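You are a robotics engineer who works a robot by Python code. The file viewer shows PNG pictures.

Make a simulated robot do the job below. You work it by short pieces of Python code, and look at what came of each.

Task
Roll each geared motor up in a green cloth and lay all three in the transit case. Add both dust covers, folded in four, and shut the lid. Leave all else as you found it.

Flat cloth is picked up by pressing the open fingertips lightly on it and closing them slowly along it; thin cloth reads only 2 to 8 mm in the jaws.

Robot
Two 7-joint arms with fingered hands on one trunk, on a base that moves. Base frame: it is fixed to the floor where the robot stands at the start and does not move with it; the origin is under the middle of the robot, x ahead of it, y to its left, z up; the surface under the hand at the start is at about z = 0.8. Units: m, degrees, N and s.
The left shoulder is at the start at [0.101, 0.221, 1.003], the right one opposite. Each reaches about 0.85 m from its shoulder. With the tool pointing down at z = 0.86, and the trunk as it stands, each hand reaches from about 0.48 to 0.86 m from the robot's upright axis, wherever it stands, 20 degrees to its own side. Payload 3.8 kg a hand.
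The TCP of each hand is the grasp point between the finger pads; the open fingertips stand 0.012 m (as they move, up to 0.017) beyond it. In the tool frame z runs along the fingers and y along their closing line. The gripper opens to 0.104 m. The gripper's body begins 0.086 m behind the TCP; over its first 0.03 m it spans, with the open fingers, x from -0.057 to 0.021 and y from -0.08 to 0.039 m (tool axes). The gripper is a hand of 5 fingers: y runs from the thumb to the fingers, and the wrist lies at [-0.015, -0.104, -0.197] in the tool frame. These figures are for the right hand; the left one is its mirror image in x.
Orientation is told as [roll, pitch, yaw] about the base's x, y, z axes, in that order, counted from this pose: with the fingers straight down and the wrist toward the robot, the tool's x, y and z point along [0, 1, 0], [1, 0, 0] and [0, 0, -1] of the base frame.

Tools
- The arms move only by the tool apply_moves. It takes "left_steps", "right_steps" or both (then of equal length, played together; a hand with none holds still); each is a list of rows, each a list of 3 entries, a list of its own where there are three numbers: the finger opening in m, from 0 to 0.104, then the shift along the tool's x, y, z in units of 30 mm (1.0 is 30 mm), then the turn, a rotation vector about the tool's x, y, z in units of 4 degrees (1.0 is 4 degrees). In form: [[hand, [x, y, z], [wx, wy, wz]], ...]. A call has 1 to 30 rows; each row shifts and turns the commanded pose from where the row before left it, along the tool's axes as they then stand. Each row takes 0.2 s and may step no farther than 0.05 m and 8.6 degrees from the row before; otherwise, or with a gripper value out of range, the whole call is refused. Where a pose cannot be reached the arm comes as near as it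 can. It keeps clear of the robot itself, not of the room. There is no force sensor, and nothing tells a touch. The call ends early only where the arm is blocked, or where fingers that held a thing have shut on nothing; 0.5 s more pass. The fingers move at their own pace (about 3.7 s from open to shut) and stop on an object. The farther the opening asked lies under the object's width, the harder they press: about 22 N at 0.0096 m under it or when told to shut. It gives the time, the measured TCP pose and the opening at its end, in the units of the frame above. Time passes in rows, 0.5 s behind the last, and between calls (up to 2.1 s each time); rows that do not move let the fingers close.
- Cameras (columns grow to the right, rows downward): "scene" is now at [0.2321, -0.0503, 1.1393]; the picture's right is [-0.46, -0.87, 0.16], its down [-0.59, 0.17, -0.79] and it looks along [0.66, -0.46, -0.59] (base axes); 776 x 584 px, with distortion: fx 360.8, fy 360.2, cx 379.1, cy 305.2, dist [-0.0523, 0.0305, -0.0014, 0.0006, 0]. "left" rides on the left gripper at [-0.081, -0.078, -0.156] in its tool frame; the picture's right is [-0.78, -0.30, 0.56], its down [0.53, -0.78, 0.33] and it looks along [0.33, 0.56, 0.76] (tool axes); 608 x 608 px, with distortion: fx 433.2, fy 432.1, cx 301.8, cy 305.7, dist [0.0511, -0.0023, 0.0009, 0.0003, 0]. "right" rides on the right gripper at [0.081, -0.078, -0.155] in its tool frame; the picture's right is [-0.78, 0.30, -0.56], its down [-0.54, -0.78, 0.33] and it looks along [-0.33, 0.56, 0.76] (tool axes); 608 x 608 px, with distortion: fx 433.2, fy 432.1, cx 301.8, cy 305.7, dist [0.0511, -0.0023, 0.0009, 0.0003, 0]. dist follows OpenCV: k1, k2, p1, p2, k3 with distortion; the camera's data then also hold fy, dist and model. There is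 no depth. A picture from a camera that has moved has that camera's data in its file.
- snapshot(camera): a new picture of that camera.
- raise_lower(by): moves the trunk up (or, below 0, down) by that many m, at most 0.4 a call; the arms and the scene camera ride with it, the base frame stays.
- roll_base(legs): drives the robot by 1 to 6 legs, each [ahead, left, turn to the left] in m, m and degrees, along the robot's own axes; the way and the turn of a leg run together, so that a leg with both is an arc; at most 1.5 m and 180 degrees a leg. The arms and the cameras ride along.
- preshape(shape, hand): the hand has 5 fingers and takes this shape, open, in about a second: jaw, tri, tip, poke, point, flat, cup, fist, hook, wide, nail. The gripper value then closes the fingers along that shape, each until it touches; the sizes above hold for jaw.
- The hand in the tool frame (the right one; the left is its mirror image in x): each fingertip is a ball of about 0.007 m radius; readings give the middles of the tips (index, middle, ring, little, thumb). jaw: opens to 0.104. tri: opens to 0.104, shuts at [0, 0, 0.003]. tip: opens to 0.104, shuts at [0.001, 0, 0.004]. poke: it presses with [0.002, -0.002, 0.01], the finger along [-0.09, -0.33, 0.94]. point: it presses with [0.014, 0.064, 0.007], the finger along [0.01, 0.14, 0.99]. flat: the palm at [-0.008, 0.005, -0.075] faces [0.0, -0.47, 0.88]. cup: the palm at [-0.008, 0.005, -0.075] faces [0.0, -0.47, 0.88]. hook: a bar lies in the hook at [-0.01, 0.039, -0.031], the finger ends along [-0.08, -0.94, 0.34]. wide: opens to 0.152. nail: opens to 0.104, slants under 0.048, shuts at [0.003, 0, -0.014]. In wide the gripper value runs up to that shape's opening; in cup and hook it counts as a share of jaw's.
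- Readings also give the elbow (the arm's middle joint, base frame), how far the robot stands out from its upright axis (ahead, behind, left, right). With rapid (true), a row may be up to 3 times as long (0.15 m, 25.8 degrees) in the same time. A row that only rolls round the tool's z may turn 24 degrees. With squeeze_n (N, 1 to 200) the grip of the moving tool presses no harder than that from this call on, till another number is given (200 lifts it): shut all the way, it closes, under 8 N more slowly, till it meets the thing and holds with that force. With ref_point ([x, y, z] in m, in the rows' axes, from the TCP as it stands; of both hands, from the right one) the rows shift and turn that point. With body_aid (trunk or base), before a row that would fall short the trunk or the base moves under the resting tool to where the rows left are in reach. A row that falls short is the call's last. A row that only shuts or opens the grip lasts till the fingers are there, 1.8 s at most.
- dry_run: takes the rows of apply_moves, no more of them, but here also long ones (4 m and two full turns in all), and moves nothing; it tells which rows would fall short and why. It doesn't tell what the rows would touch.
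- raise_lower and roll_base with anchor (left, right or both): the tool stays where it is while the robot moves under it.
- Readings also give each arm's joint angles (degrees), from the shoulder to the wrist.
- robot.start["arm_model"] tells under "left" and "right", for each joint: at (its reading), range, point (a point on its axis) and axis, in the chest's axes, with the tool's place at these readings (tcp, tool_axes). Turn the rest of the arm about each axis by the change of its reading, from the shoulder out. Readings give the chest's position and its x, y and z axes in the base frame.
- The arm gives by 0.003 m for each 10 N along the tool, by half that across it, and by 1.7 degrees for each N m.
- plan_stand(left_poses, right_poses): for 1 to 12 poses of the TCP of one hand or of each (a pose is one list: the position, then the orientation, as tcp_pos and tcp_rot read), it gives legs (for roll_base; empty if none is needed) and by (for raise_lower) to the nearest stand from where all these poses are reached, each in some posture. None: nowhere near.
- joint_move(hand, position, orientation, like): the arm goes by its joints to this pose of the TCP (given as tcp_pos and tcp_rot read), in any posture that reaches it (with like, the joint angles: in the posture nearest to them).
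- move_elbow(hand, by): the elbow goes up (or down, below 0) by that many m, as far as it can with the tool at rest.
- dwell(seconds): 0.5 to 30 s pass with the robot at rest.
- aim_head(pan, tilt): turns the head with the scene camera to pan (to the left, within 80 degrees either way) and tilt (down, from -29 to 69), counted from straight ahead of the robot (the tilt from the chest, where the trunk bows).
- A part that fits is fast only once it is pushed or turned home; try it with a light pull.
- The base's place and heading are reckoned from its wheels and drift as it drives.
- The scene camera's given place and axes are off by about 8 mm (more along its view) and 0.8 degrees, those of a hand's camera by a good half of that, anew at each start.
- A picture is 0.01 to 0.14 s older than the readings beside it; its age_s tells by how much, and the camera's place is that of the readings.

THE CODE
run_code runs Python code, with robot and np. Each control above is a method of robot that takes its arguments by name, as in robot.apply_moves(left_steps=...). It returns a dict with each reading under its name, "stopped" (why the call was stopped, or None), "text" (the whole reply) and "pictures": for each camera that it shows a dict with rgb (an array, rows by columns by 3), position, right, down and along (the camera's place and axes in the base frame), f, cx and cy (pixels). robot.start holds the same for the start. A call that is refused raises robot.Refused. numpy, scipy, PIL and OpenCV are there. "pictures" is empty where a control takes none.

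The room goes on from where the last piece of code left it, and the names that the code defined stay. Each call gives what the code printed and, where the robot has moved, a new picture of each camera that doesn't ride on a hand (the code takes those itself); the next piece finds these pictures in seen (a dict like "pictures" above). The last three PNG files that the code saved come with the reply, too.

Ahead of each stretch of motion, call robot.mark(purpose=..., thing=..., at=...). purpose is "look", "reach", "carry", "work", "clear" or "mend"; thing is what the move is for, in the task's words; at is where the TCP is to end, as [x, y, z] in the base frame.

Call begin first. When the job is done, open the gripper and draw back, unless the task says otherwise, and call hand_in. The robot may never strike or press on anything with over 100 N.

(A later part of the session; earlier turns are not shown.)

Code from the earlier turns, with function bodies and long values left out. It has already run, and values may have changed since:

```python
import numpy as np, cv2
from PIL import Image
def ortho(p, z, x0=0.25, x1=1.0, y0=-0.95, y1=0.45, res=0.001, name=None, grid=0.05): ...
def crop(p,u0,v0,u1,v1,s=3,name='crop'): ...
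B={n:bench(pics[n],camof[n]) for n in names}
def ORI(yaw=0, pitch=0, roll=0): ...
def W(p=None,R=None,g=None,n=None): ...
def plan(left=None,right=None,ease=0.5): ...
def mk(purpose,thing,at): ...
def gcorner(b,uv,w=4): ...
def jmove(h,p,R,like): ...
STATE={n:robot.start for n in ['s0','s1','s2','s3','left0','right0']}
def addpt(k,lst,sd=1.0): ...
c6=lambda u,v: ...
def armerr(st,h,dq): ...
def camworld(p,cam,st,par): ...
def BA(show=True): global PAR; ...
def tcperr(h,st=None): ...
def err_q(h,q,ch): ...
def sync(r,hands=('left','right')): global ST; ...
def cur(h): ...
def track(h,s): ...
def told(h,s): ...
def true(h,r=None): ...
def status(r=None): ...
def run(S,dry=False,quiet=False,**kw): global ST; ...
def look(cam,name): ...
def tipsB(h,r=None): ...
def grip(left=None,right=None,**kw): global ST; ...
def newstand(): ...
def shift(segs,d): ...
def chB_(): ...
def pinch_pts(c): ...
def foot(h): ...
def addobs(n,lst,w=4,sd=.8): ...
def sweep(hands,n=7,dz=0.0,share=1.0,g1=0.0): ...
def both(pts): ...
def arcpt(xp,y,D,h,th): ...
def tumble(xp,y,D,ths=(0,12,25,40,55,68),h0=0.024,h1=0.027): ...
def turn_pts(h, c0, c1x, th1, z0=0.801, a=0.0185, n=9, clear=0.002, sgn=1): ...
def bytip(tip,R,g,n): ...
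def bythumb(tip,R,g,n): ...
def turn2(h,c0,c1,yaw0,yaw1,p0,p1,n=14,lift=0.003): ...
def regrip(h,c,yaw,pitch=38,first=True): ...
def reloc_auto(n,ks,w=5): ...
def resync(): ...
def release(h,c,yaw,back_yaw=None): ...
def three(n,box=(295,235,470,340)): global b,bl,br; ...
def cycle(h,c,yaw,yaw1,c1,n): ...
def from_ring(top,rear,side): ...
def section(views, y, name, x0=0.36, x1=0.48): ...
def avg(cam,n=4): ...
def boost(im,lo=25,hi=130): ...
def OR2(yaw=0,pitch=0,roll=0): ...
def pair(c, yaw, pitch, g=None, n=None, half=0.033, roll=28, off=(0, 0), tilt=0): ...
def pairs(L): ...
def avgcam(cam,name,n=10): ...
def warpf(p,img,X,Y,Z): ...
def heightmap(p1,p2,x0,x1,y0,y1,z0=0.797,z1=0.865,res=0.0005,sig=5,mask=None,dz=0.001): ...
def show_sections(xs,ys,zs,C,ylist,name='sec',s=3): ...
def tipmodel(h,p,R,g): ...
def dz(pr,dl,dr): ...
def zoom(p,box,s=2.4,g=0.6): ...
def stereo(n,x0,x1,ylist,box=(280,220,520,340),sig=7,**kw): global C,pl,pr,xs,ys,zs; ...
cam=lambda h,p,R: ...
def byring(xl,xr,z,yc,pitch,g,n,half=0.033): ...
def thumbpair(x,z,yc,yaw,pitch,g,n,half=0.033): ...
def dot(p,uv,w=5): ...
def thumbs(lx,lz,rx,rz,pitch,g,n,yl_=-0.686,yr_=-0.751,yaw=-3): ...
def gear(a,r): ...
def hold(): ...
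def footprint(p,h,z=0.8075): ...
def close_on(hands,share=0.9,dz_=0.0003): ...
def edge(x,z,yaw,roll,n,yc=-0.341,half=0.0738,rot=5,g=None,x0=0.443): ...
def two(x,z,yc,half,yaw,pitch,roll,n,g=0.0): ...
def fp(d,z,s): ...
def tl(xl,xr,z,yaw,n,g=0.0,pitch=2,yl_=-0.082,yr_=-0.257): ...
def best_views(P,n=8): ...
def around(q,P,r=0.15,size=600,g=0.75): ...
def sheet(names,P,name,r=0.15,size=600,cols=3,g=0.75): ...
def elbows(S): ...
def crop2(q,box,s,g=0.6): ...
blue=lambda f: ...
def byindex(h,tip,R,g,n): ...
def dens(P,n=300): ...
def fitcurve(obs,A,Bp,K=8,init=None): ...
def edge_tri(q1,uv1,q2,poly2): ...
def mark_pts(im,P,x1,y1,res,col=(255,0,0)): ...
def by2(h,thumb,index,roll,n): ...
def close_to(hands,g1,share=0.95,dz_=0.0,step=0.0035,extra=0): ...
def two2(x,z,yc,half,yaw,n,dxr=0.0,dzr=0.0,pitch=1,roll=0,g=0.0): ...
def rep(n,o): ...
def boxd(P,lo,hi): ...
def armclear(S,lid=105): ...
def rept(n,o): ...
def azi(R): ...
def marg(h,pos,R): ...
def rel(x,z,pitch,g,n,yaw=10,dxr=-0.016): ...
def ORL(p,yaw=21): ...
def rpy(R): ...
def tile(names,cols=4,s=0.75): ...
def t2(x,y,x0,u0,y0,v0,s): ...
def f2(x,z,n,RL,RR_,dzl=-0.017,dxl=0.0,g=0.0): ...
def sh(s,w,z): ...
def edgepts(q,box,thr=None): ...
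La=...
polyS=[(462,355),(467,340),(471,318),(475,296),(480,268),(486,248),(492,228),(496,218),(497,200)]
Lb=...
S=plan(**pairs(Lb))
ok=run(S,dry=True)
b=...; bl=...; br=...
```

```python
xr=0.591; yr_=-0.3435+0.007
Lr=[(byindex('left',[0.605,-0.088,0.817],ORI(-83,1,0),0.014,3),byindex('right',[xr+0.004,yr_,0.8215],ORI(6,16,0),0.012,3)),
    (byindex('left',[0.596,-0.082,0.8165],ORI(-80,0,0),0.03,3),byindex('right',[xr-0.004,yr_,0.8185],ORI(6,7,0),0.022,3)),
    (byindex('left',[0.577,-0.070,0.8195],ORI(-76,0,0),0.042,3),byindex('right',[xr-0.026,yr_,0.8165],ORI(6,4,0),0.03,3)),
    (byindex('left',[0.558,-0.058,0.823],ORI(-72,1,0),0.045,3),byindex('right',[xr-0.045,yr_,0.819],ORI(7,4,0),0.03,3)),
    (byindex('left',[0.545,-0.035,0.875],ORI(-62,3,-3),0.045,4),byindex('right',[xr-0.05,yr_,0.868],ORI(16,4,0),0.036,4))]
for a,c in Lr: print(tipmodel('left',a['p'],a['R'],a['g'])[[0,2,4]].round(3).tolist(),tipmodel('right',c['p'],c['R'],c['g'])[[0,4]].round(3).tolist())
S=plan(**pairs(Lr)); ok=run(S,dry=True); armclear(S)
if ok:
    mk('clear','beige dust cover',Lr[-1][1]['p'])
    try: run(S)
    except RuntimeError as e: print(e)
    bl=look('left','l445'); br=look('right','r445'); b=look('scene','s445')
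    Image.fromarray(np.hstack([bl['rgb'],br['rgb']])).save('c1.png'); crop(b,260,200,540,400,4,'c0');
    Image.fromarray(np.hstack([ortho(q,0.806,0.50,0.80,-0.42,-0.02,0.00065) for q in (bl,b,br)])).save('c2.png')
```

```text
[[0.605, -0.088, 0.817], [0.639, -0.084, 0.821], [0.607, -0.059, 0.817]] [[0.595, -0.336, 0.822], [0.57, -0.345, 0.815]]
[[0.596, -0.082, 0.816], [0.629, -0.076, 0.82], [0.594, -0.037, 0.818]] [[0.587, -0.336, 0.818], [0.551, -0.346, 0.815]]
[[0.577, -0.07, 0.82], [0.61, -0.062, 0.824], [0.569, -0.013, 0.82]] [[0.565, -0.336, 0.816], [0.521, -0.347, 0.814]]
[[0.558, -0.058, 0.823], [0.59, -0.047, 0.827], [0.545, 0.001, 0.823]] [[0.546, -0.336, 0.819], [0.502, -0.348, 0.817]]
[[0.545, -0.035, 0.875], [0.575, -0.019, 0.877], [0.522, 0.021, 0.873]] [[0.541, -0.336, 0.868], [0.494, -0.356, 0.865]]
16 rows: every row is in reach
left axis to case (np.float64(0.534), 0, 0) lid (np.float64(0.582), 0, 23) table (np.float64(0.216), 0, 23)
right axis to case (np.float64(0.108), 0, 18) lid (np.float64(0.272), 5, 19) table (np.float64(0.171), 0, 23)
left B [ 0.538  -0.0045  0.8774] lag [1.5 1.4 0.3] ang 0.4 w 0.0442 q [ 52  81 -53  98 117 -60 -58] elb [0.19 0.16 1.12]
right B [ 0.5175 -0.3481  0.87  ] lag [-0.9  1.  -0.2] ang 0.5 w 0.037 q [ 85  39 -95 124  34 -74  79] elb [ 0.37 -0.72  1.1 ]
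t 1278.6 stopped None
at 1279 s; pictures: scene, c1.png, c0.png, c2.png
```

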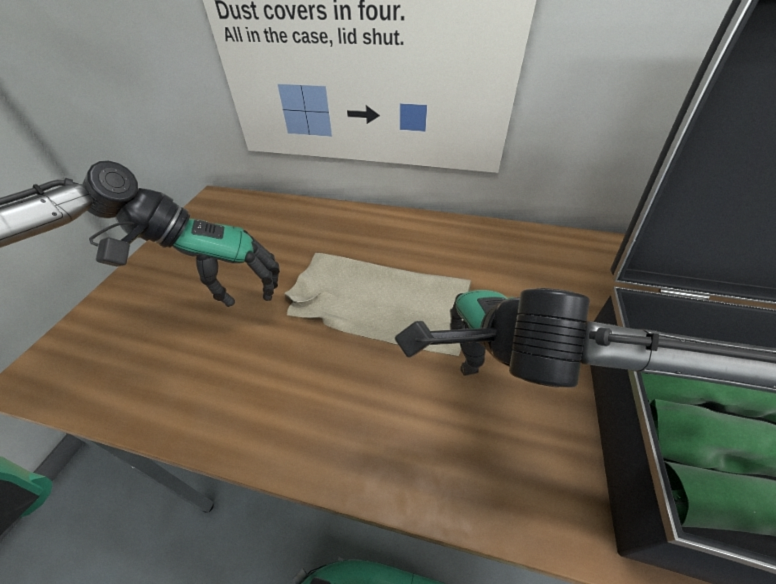

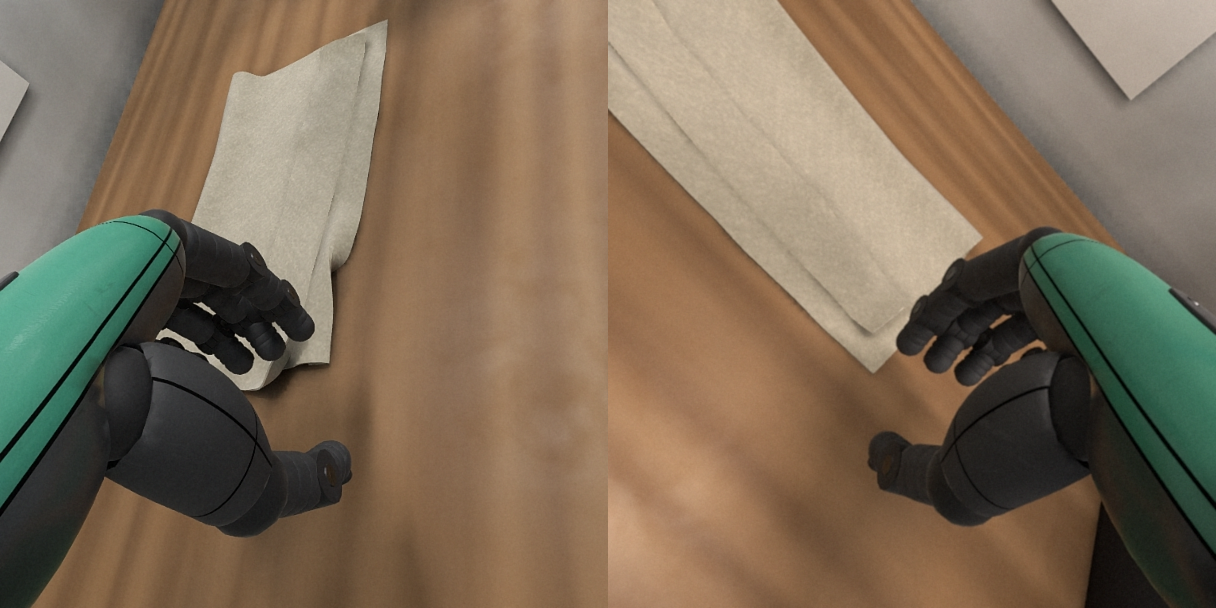

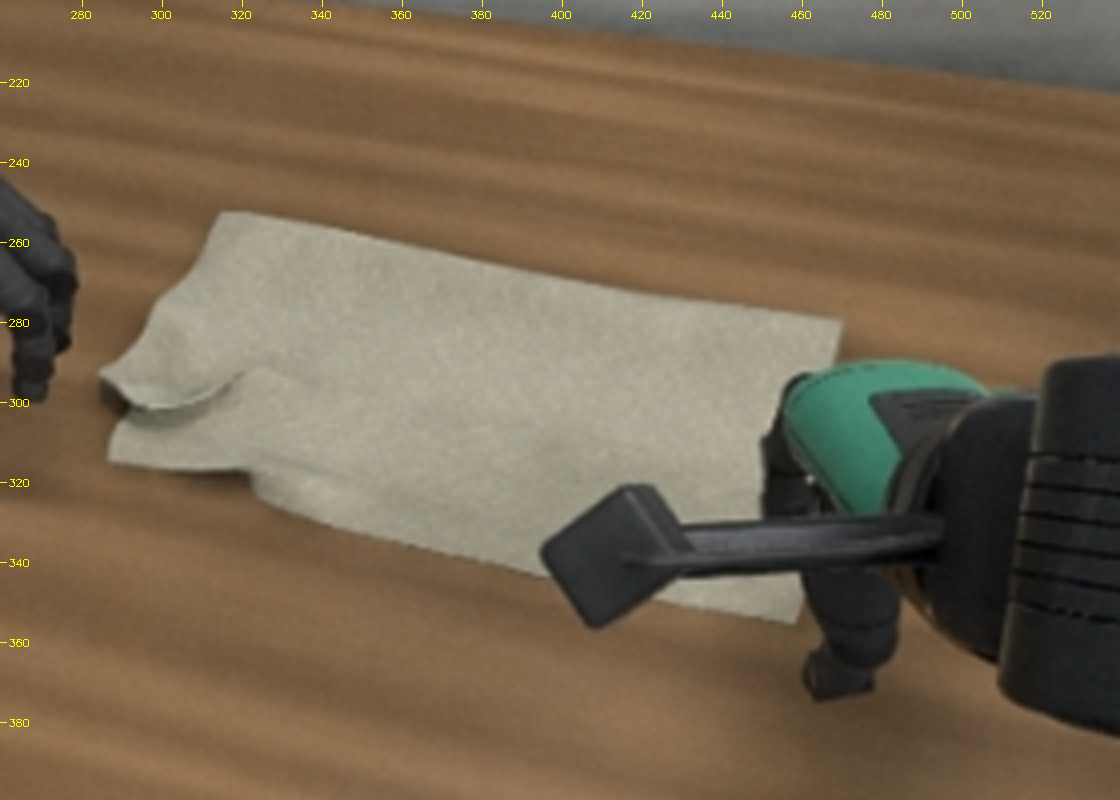

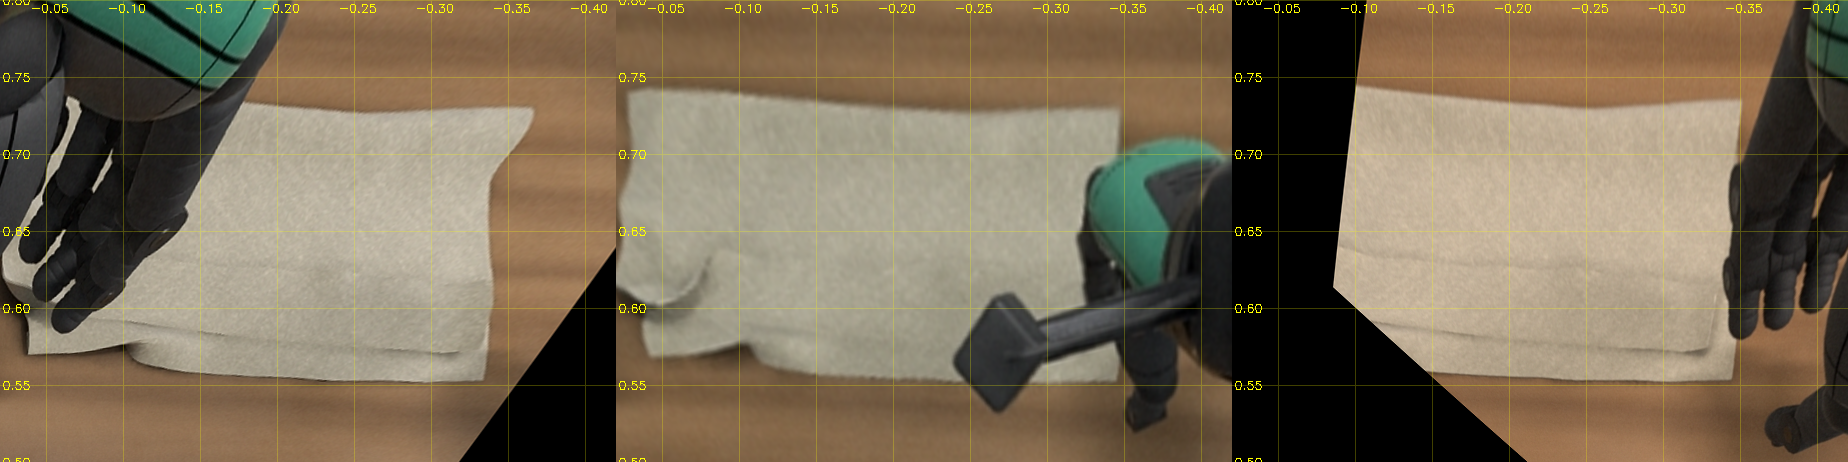

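```python
crop(B['r445'],120,160,400,400,5,'c0')
Image.fromarray(np.hstack([crop(B['l445'],210,0,410,200,5,None),crop(B['l445'],180,220,380,420,5,None)])).save('c1.png')
q=avgcam('scene',6) if 'avgcam' in globals() and False else B['s445']
crop(B['s445'],275,245,375,335,10,'c2')
```

```text
at 1279 s; pictures: c0.png, c1.png, c2.png
```

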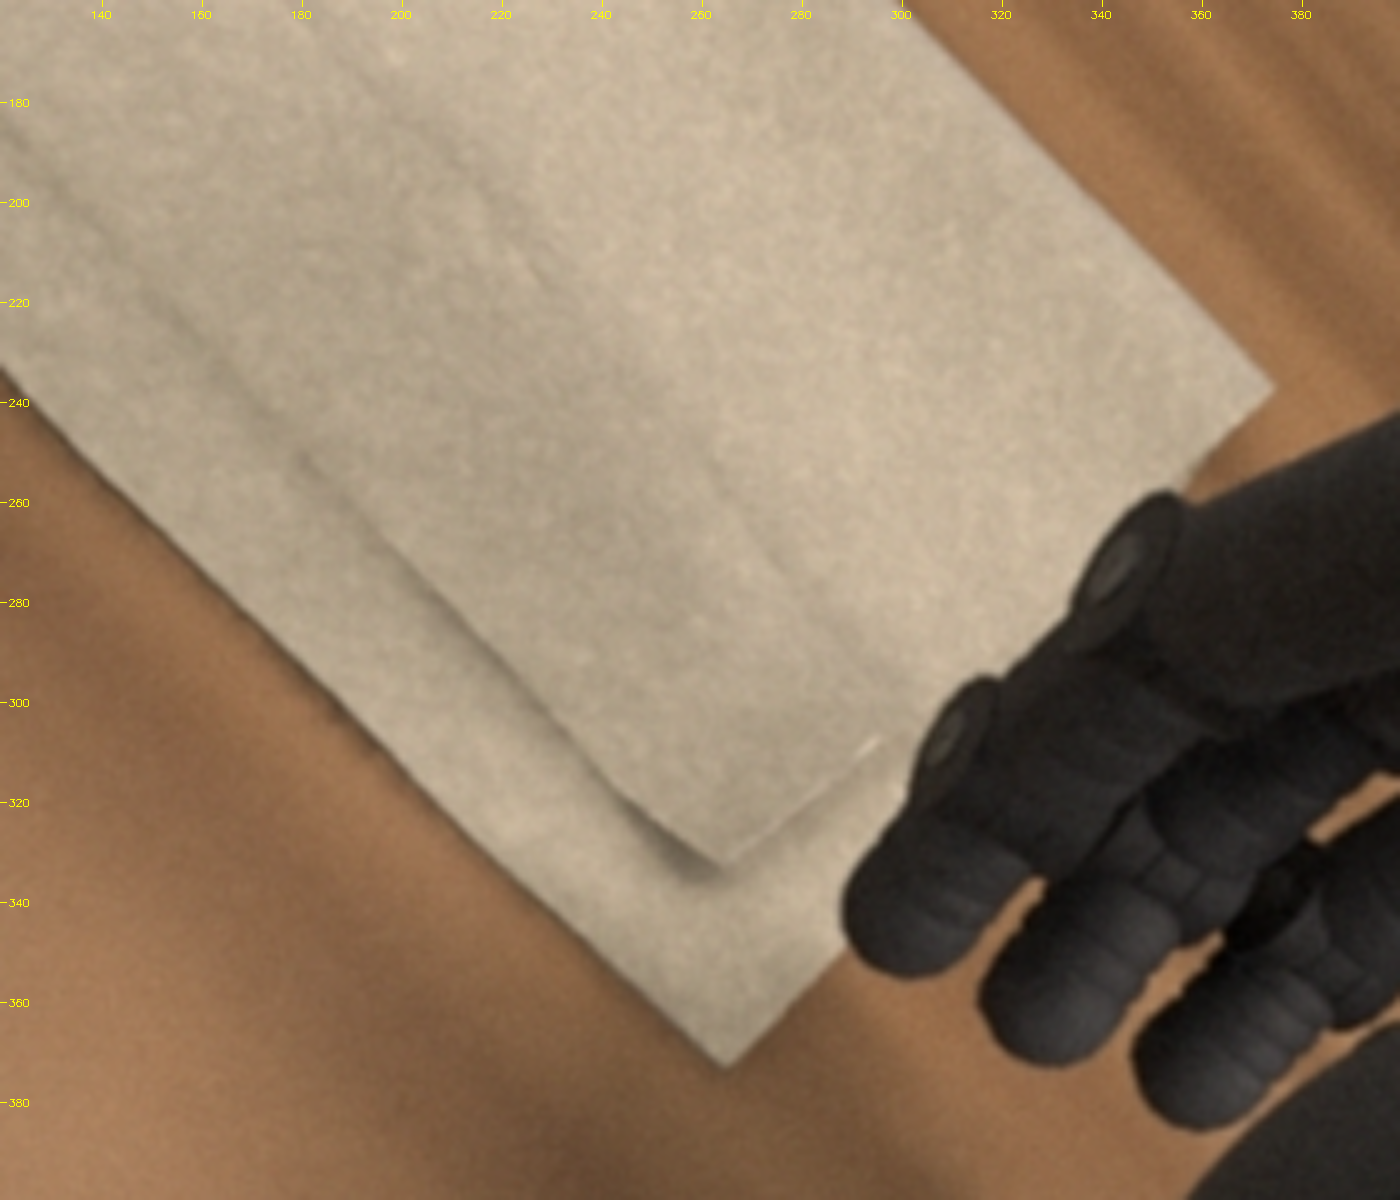

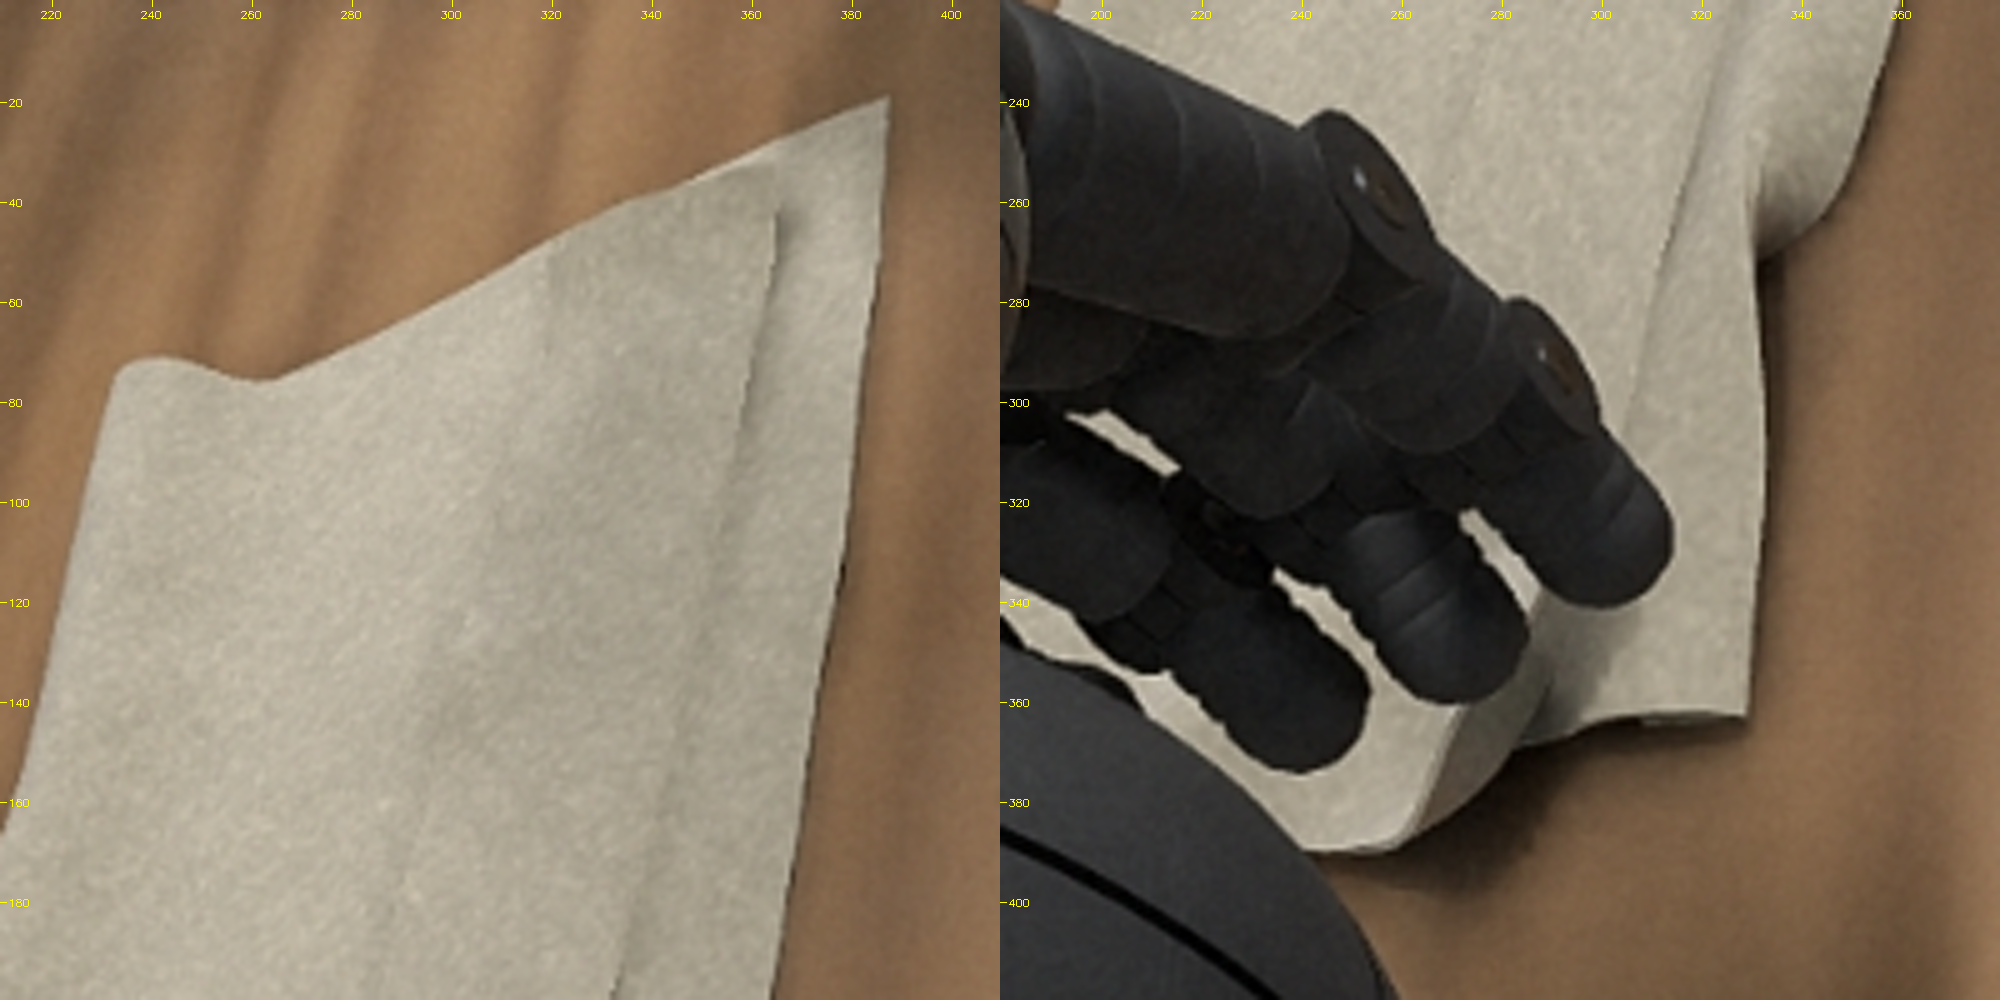

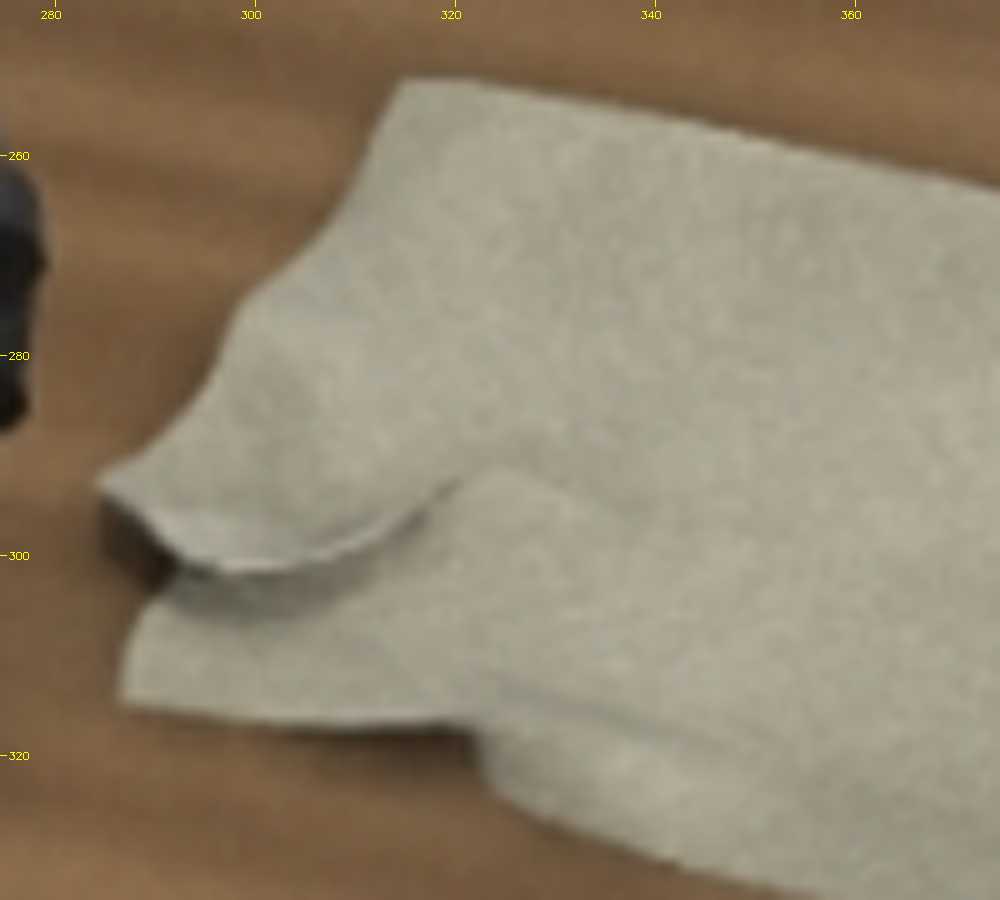

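```python
def enh(im,lo=120,hi=215):
    g=im.astype(np.float32); return np.clip((g-lo)/(hi-lo)*255,0,255).astype(np.uint8)
ql=avgcam('left','l446',6); qr=avgcam('right','r446',6); qs=avgcam('scene','s446',8)
ims=[]
for q,(lo,hi) in ((ql,(130,205)),(qr,(130,205)),(qs,(115,185))):
    qq=dict(q); qq['rgb']=enh(q['rgb'],lo,hi); ims.append(ortho(qq,0.807,0.53,0.76,-0.38,-0.01,0.0004,grid=0.02))
Image.fromarray(np.vstack([np.hstack(ims[:2]),np.hstack([ims[2],ims[2]*0])])).save('c0.png')
T={}
for k,st in STATE.items():
    for h in ('left','right'):
        try:
            w=st[h+'_width']; f=np.array(st[h+'_fingertips'])
            if abs(f[0,1]-(w/2+0.007))<0.002 and abs(f[4,1]+(w/2+0.0078))<0.002: T.setdefault(round(w,2),[]).append(np.r_[f[0,2],f[1,2],f[2,2],f[4,2]])
        except Exception: pass
for w in sorted(T): print(w,len(T[w]),np.median(T[w],axis=0).round(4))
```

```text
0.0 2 [ 0.0039  0.004  -0.0012  0.003 ]
0.01 29 [ 0.0039  0.004  -0.0012  0.0018]
0.02 81 [ 0.0041  0.0044 -0.0001  0.0031]
0.03 156 [0.0041 0.0038 0.0002 0.0032]
0.04 155 [0.004  0.0038 0.0004 0.0032]
0.05 117 [ 0.0042  0.0042 -0.0004  0.003 ]
0.06 190 [0.004  0.004  0.0001 0.0031]
0.07 168 [0.0039 0.0042 0.0002 0.003 ]
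0.08 13 [ 0.0031  0.0041 -0.0003  0.0022]
0.1 19 [0.0022 0.0038 0.0011 0.0019]
at 1279 s; pictures: r446.png, s446.png, c0.png
```

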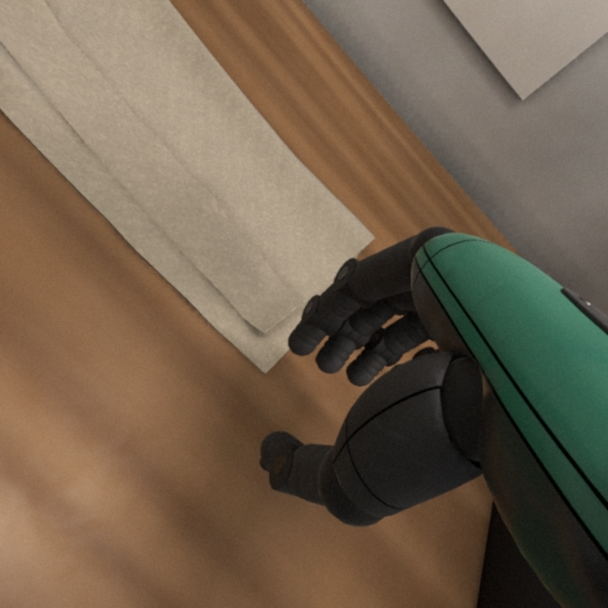

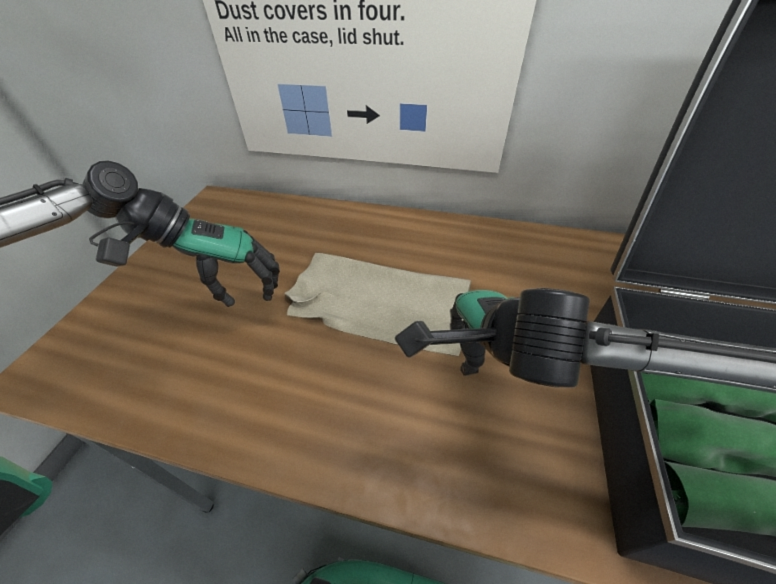

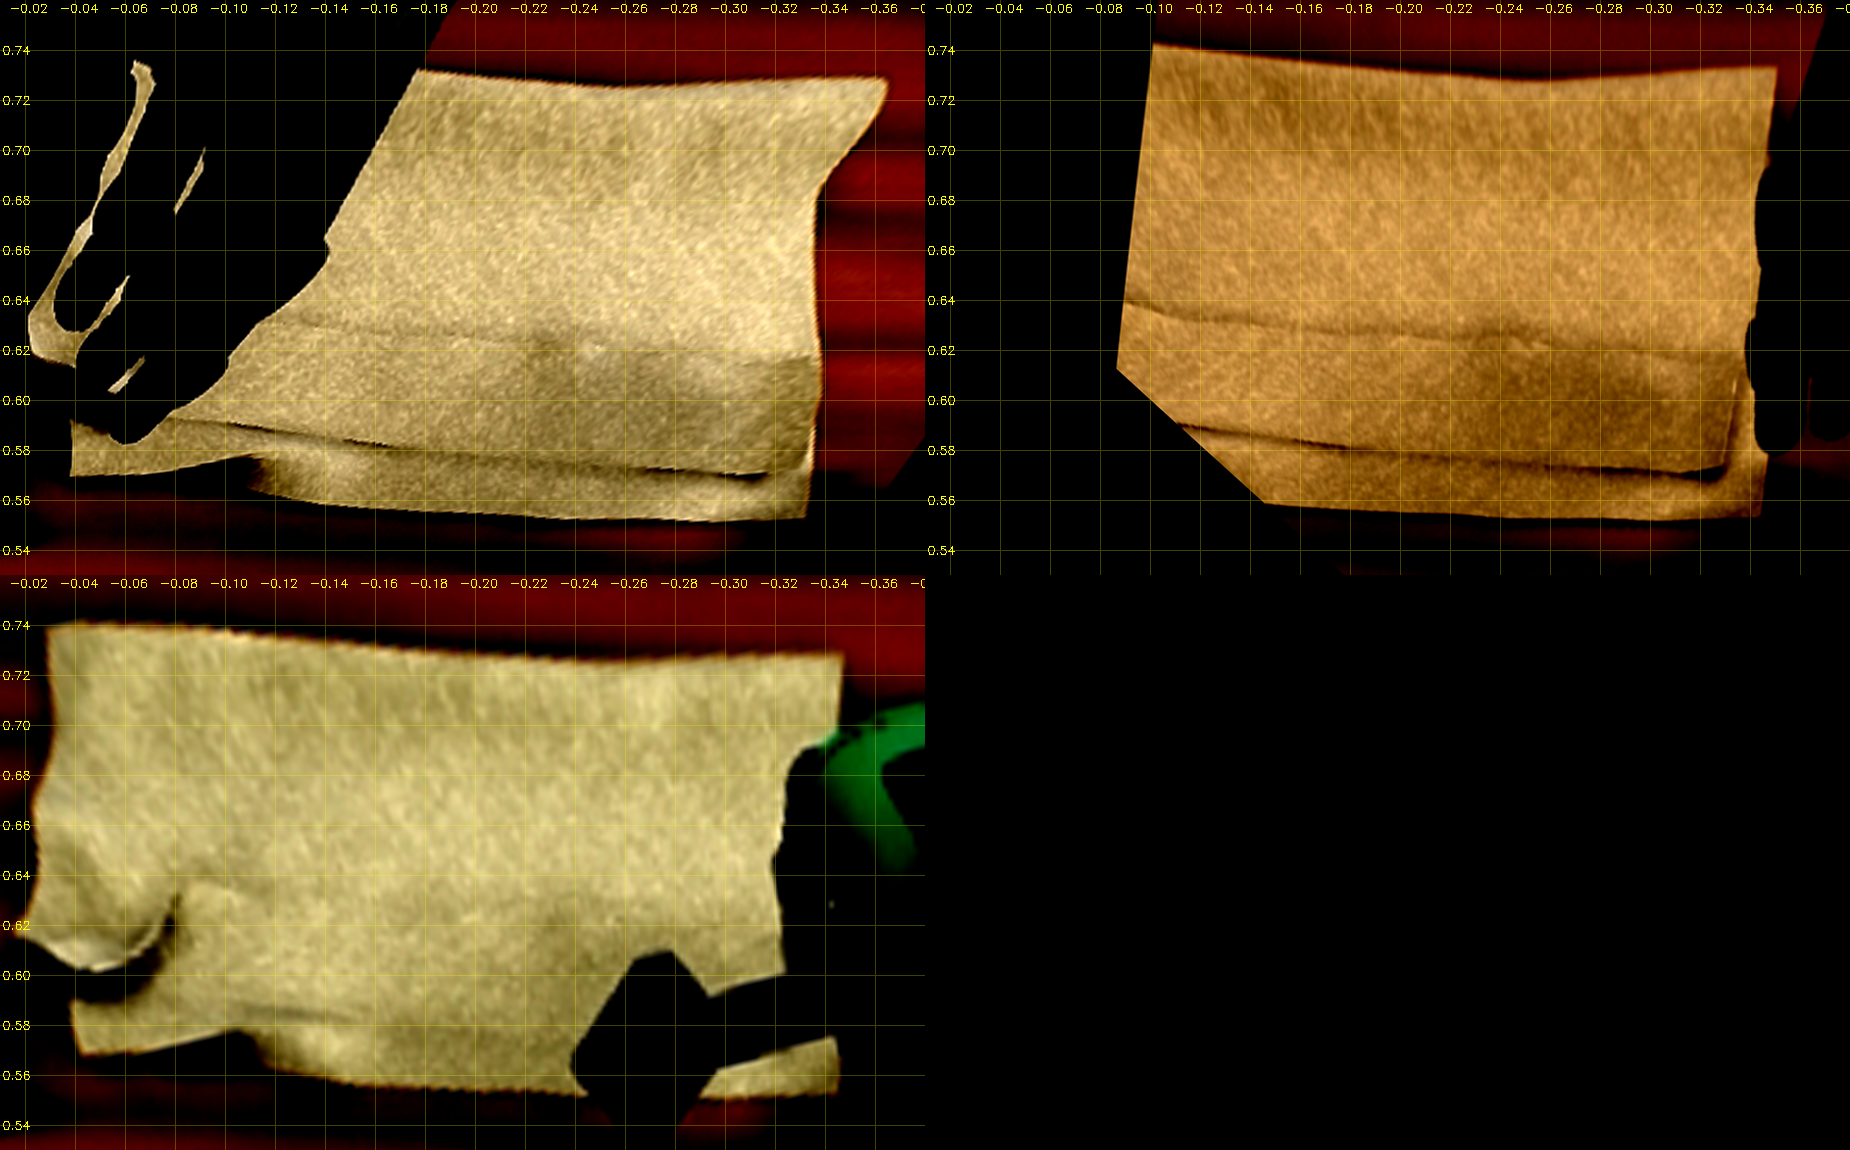

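```python
def ez(q,box,s,lo=60,hi=210):
    qq=dict(q); qq['rgb']=enh(q['rgb'],lo,hi); return crop(qq,*box,s,None)
Image.fromarray(np.hstack([ez(B['r444'],(120,270,340,490),4,30,190),ez(qr,(150,200,370,420),4,90,205)])).save('c0.png')
Image.fromarray(np.hstack([ez(ql,(200,280,350,410),6,40,205),ez(qs,(275,265,350,330),12,50,190)])).save('c1.png')
print(ql['position'],qr['position'])
```

```text
[0.44101213 0.03266572 1.02566552] [ 0.41166236 -0.29363183  1.02034636]
at 1279 s; pictures: c0.png, c1.png
```

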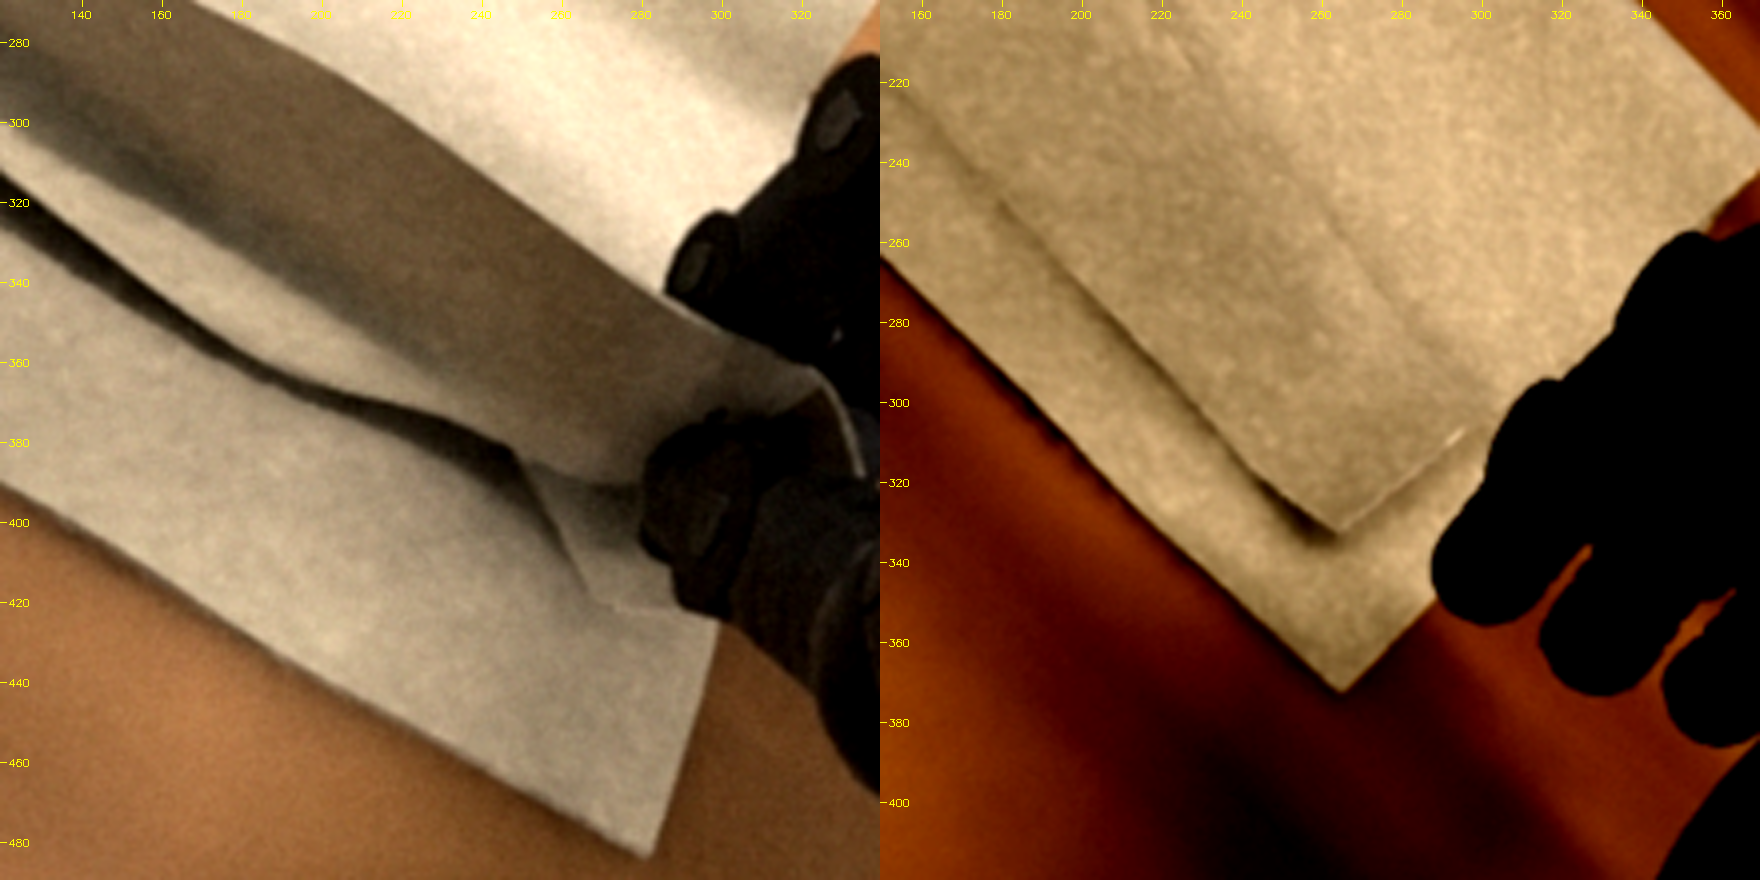

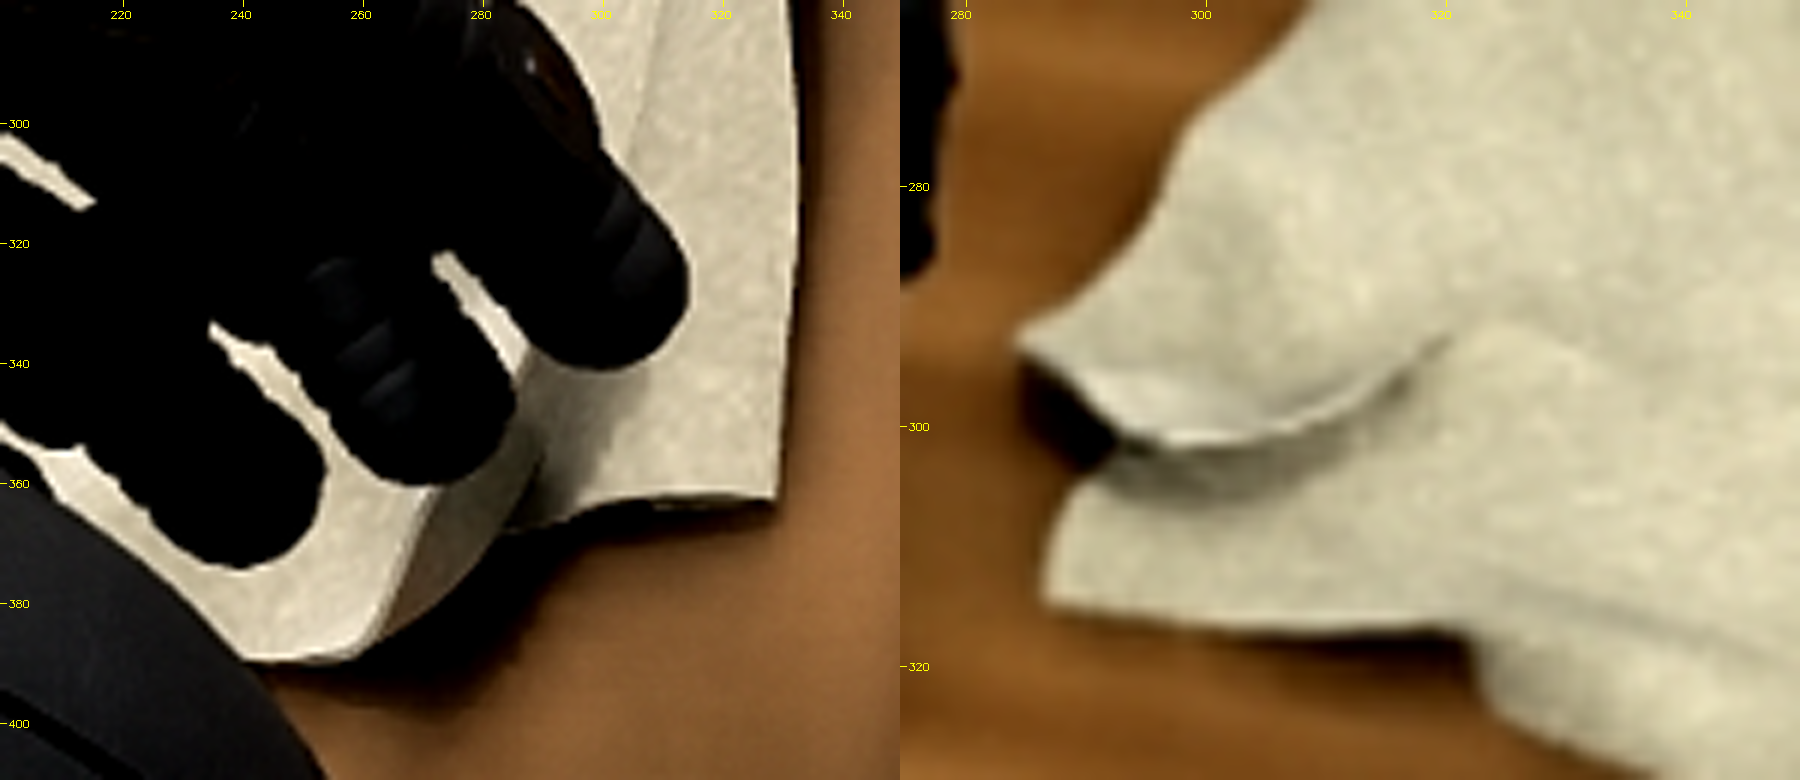

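```python
RP=ORI(-35,20,0); RF=ORI(0,-7,0)
Lp=[(bythumb([0.548,-0.10,0.865],ORI(-48,11,-1),0.03,5),byindex('right',[0.63,-0.30,0.868],ORI(7,-1,0),0.026,5)),
    (bythumb([0.567,-0.166,0.826],RP,0.02,5),byindex('right',[0.693,-0.276,0.834],RF,0.02,5)),
    (bythumb([0.568,-0.170,0.8062],RP,0.02,4),byindex('right',[0.696,-0.275,0.8085],RF,0.02,4))]
for a,c in Lp: print(tipmodel('left',a['p'],a['R'],a['g'])[[0,2,4]].round(3).tolist(),tipmodel('right',c['p'],c['R'],c['g'])[[0,4]].round(3).tolist())
S=plan(**pairs(Lp)); ok=run(S,dry=True); armclear(S); elbows(S)
def handpts(h,p,R):
    P=np.array([[0.081,-0.078,-0.155],[0,0.045,-0.06],[0.01,0.02,-0.1],[0,-0.05,-0.06],[-0.015,-0.104,-0.197],[0,0,0]]); 
    if h=='left': P[:,0]*=-1
    return p+P@R.T
def handgap(S):
    m=[]
    for a,c in zip(S['left'],S['right']):
        A=handpts('left',a[0],a[1]); C=handpts('right',c[0],c[1]); D=np.linalg.norm(A[:,None]-C[None],axis=2); m.append((D.min().round(3),np.unravel_index(D.argmin(),D.shape)))
    print('hand gap',min(m))
handgap(S)
```

```text
[[0.573, -0.137, 0.873], [0.598, -0.113, 0.876], [0.548, -0.1, 0.865]] [[0.63, -0.3, 0.868], [0.59, -0.311, 0.87]]
[[0.59, -0.19, 0.837], [0.609, -0.161, 0.841], [0.567, -0.166, 0.826]] [[0.693, -0.276, 0.834], [0.659, -0.282, 0.839]]
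[[0.591, -0.194, 0.817], [0.61, -0.165, 0.821], [0.568, -0.17, 0.806]] [[0.696, -0.275, 0.808], [0.662, -0.281, 0.814]]
14 rows: every row is in reach
left axis to case (np.float64(0.479), 13, 23) lid (np.float64(0.522), 13, 23) table (np.float64(0.165), 13, 23)
right axis to case (np.float64(0.165), 13, 14) lid (np.float64(0.222), 13, 18) table (np.float64(0.223), 13, 23)
left elbow zmin 1.04 end [0.21 0.14 1.04] margin 26.0 j 3 qend [ 39.  66. -57. 116.  39. -24.  26.]
right elbow zmin 1.08 end [ 0.41 -0.56  1.08] margin 23.0 j 3 qend [ 82.   5. -90.  63.  49. -68.  67.]
hand gap (np.float64(0.086), (np.int64(2), np.int64(0)))
at 1279 s; pictures: scene
```

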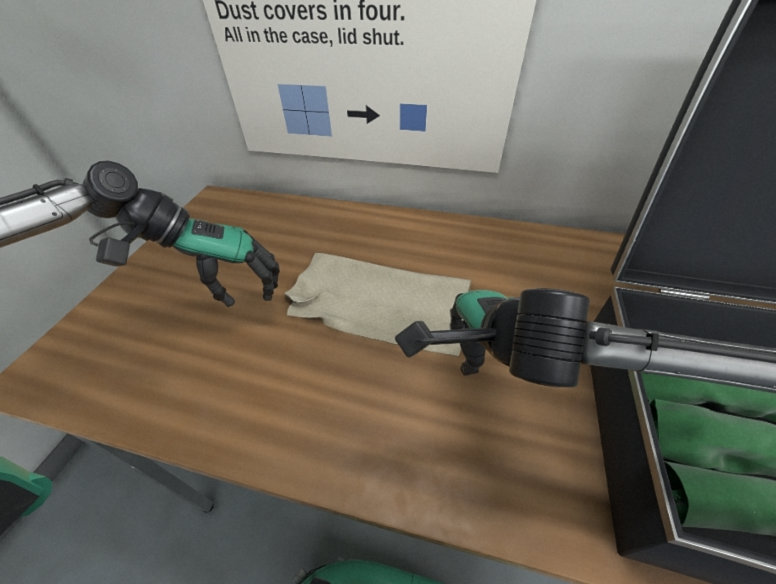

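```python
RP=ORI(-35,24,0)
Lp=[(bythumb([0.548,-0.10,0.865],ORI(-48,12,-1),0.03,5),byindex('right',[0.63,-0.30,0.868],ORI(7,-1,0),0.026,5)),
    (bythumb([0.566,-0.164,0.826],RP,0.02,5),byindex('right',[0.693,-0.278,0.834],RF,0.02,5)),
    (bythumb([0.567,-0.168,0.8064],RP,0.02,4),byindex('right',[0.696,-0.277,0.8085],RF,0.02,4))]
S=plan(**pairs(Lp))
mk('mend','beige dust cover',Lp[-1][1]['p'])
try: run(S)
except RuntimeError as e: print(e)
bl=look('left','l447'); br=look('right','r447'); b=look('scene','s447')
print(tipsB('left').round(4)[[0,4]],tipsB('right').round(4))
Image.fromarray(np.hstack([bl['rgb'],br['rgb']])).save('c1.png'); crop(b,260,200,540,400,4,'c0');
```

```text
left B [ 0.5798 -0.1742  0.8186] lag [0.6 2.2 2.5] ang 0.3 w 0.0208 q [ 36  68 -55 115  37 -18  27] elb [0.2  0.14 1.05]
right B [ 0.68   -0.2835  0.8151] lag [ 0.4 -0.6  0.7] ang 0.4 w 0.0201 q [ 82   6 -90  63  50 -67  66] elb [ 0.41 -0.56  1.08]
t 1281.8 stopped None
[[ 0.5898 -0.189   0.8218]
 [ 0.5696 -0.1666  0.811 ]] [[ 0.695  -0.2775  0.8105]
 [ 0.6956 -0.2943  0.8099]
 [ 0.6974 -0.3104  0.8133]
 [ 0.7003 -0.3255  0.8249]
 [ 0.6615 -0.2827  0.8143]]
at 1282 s; pictures: scene, s447.png, c1.png, c0.png
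```

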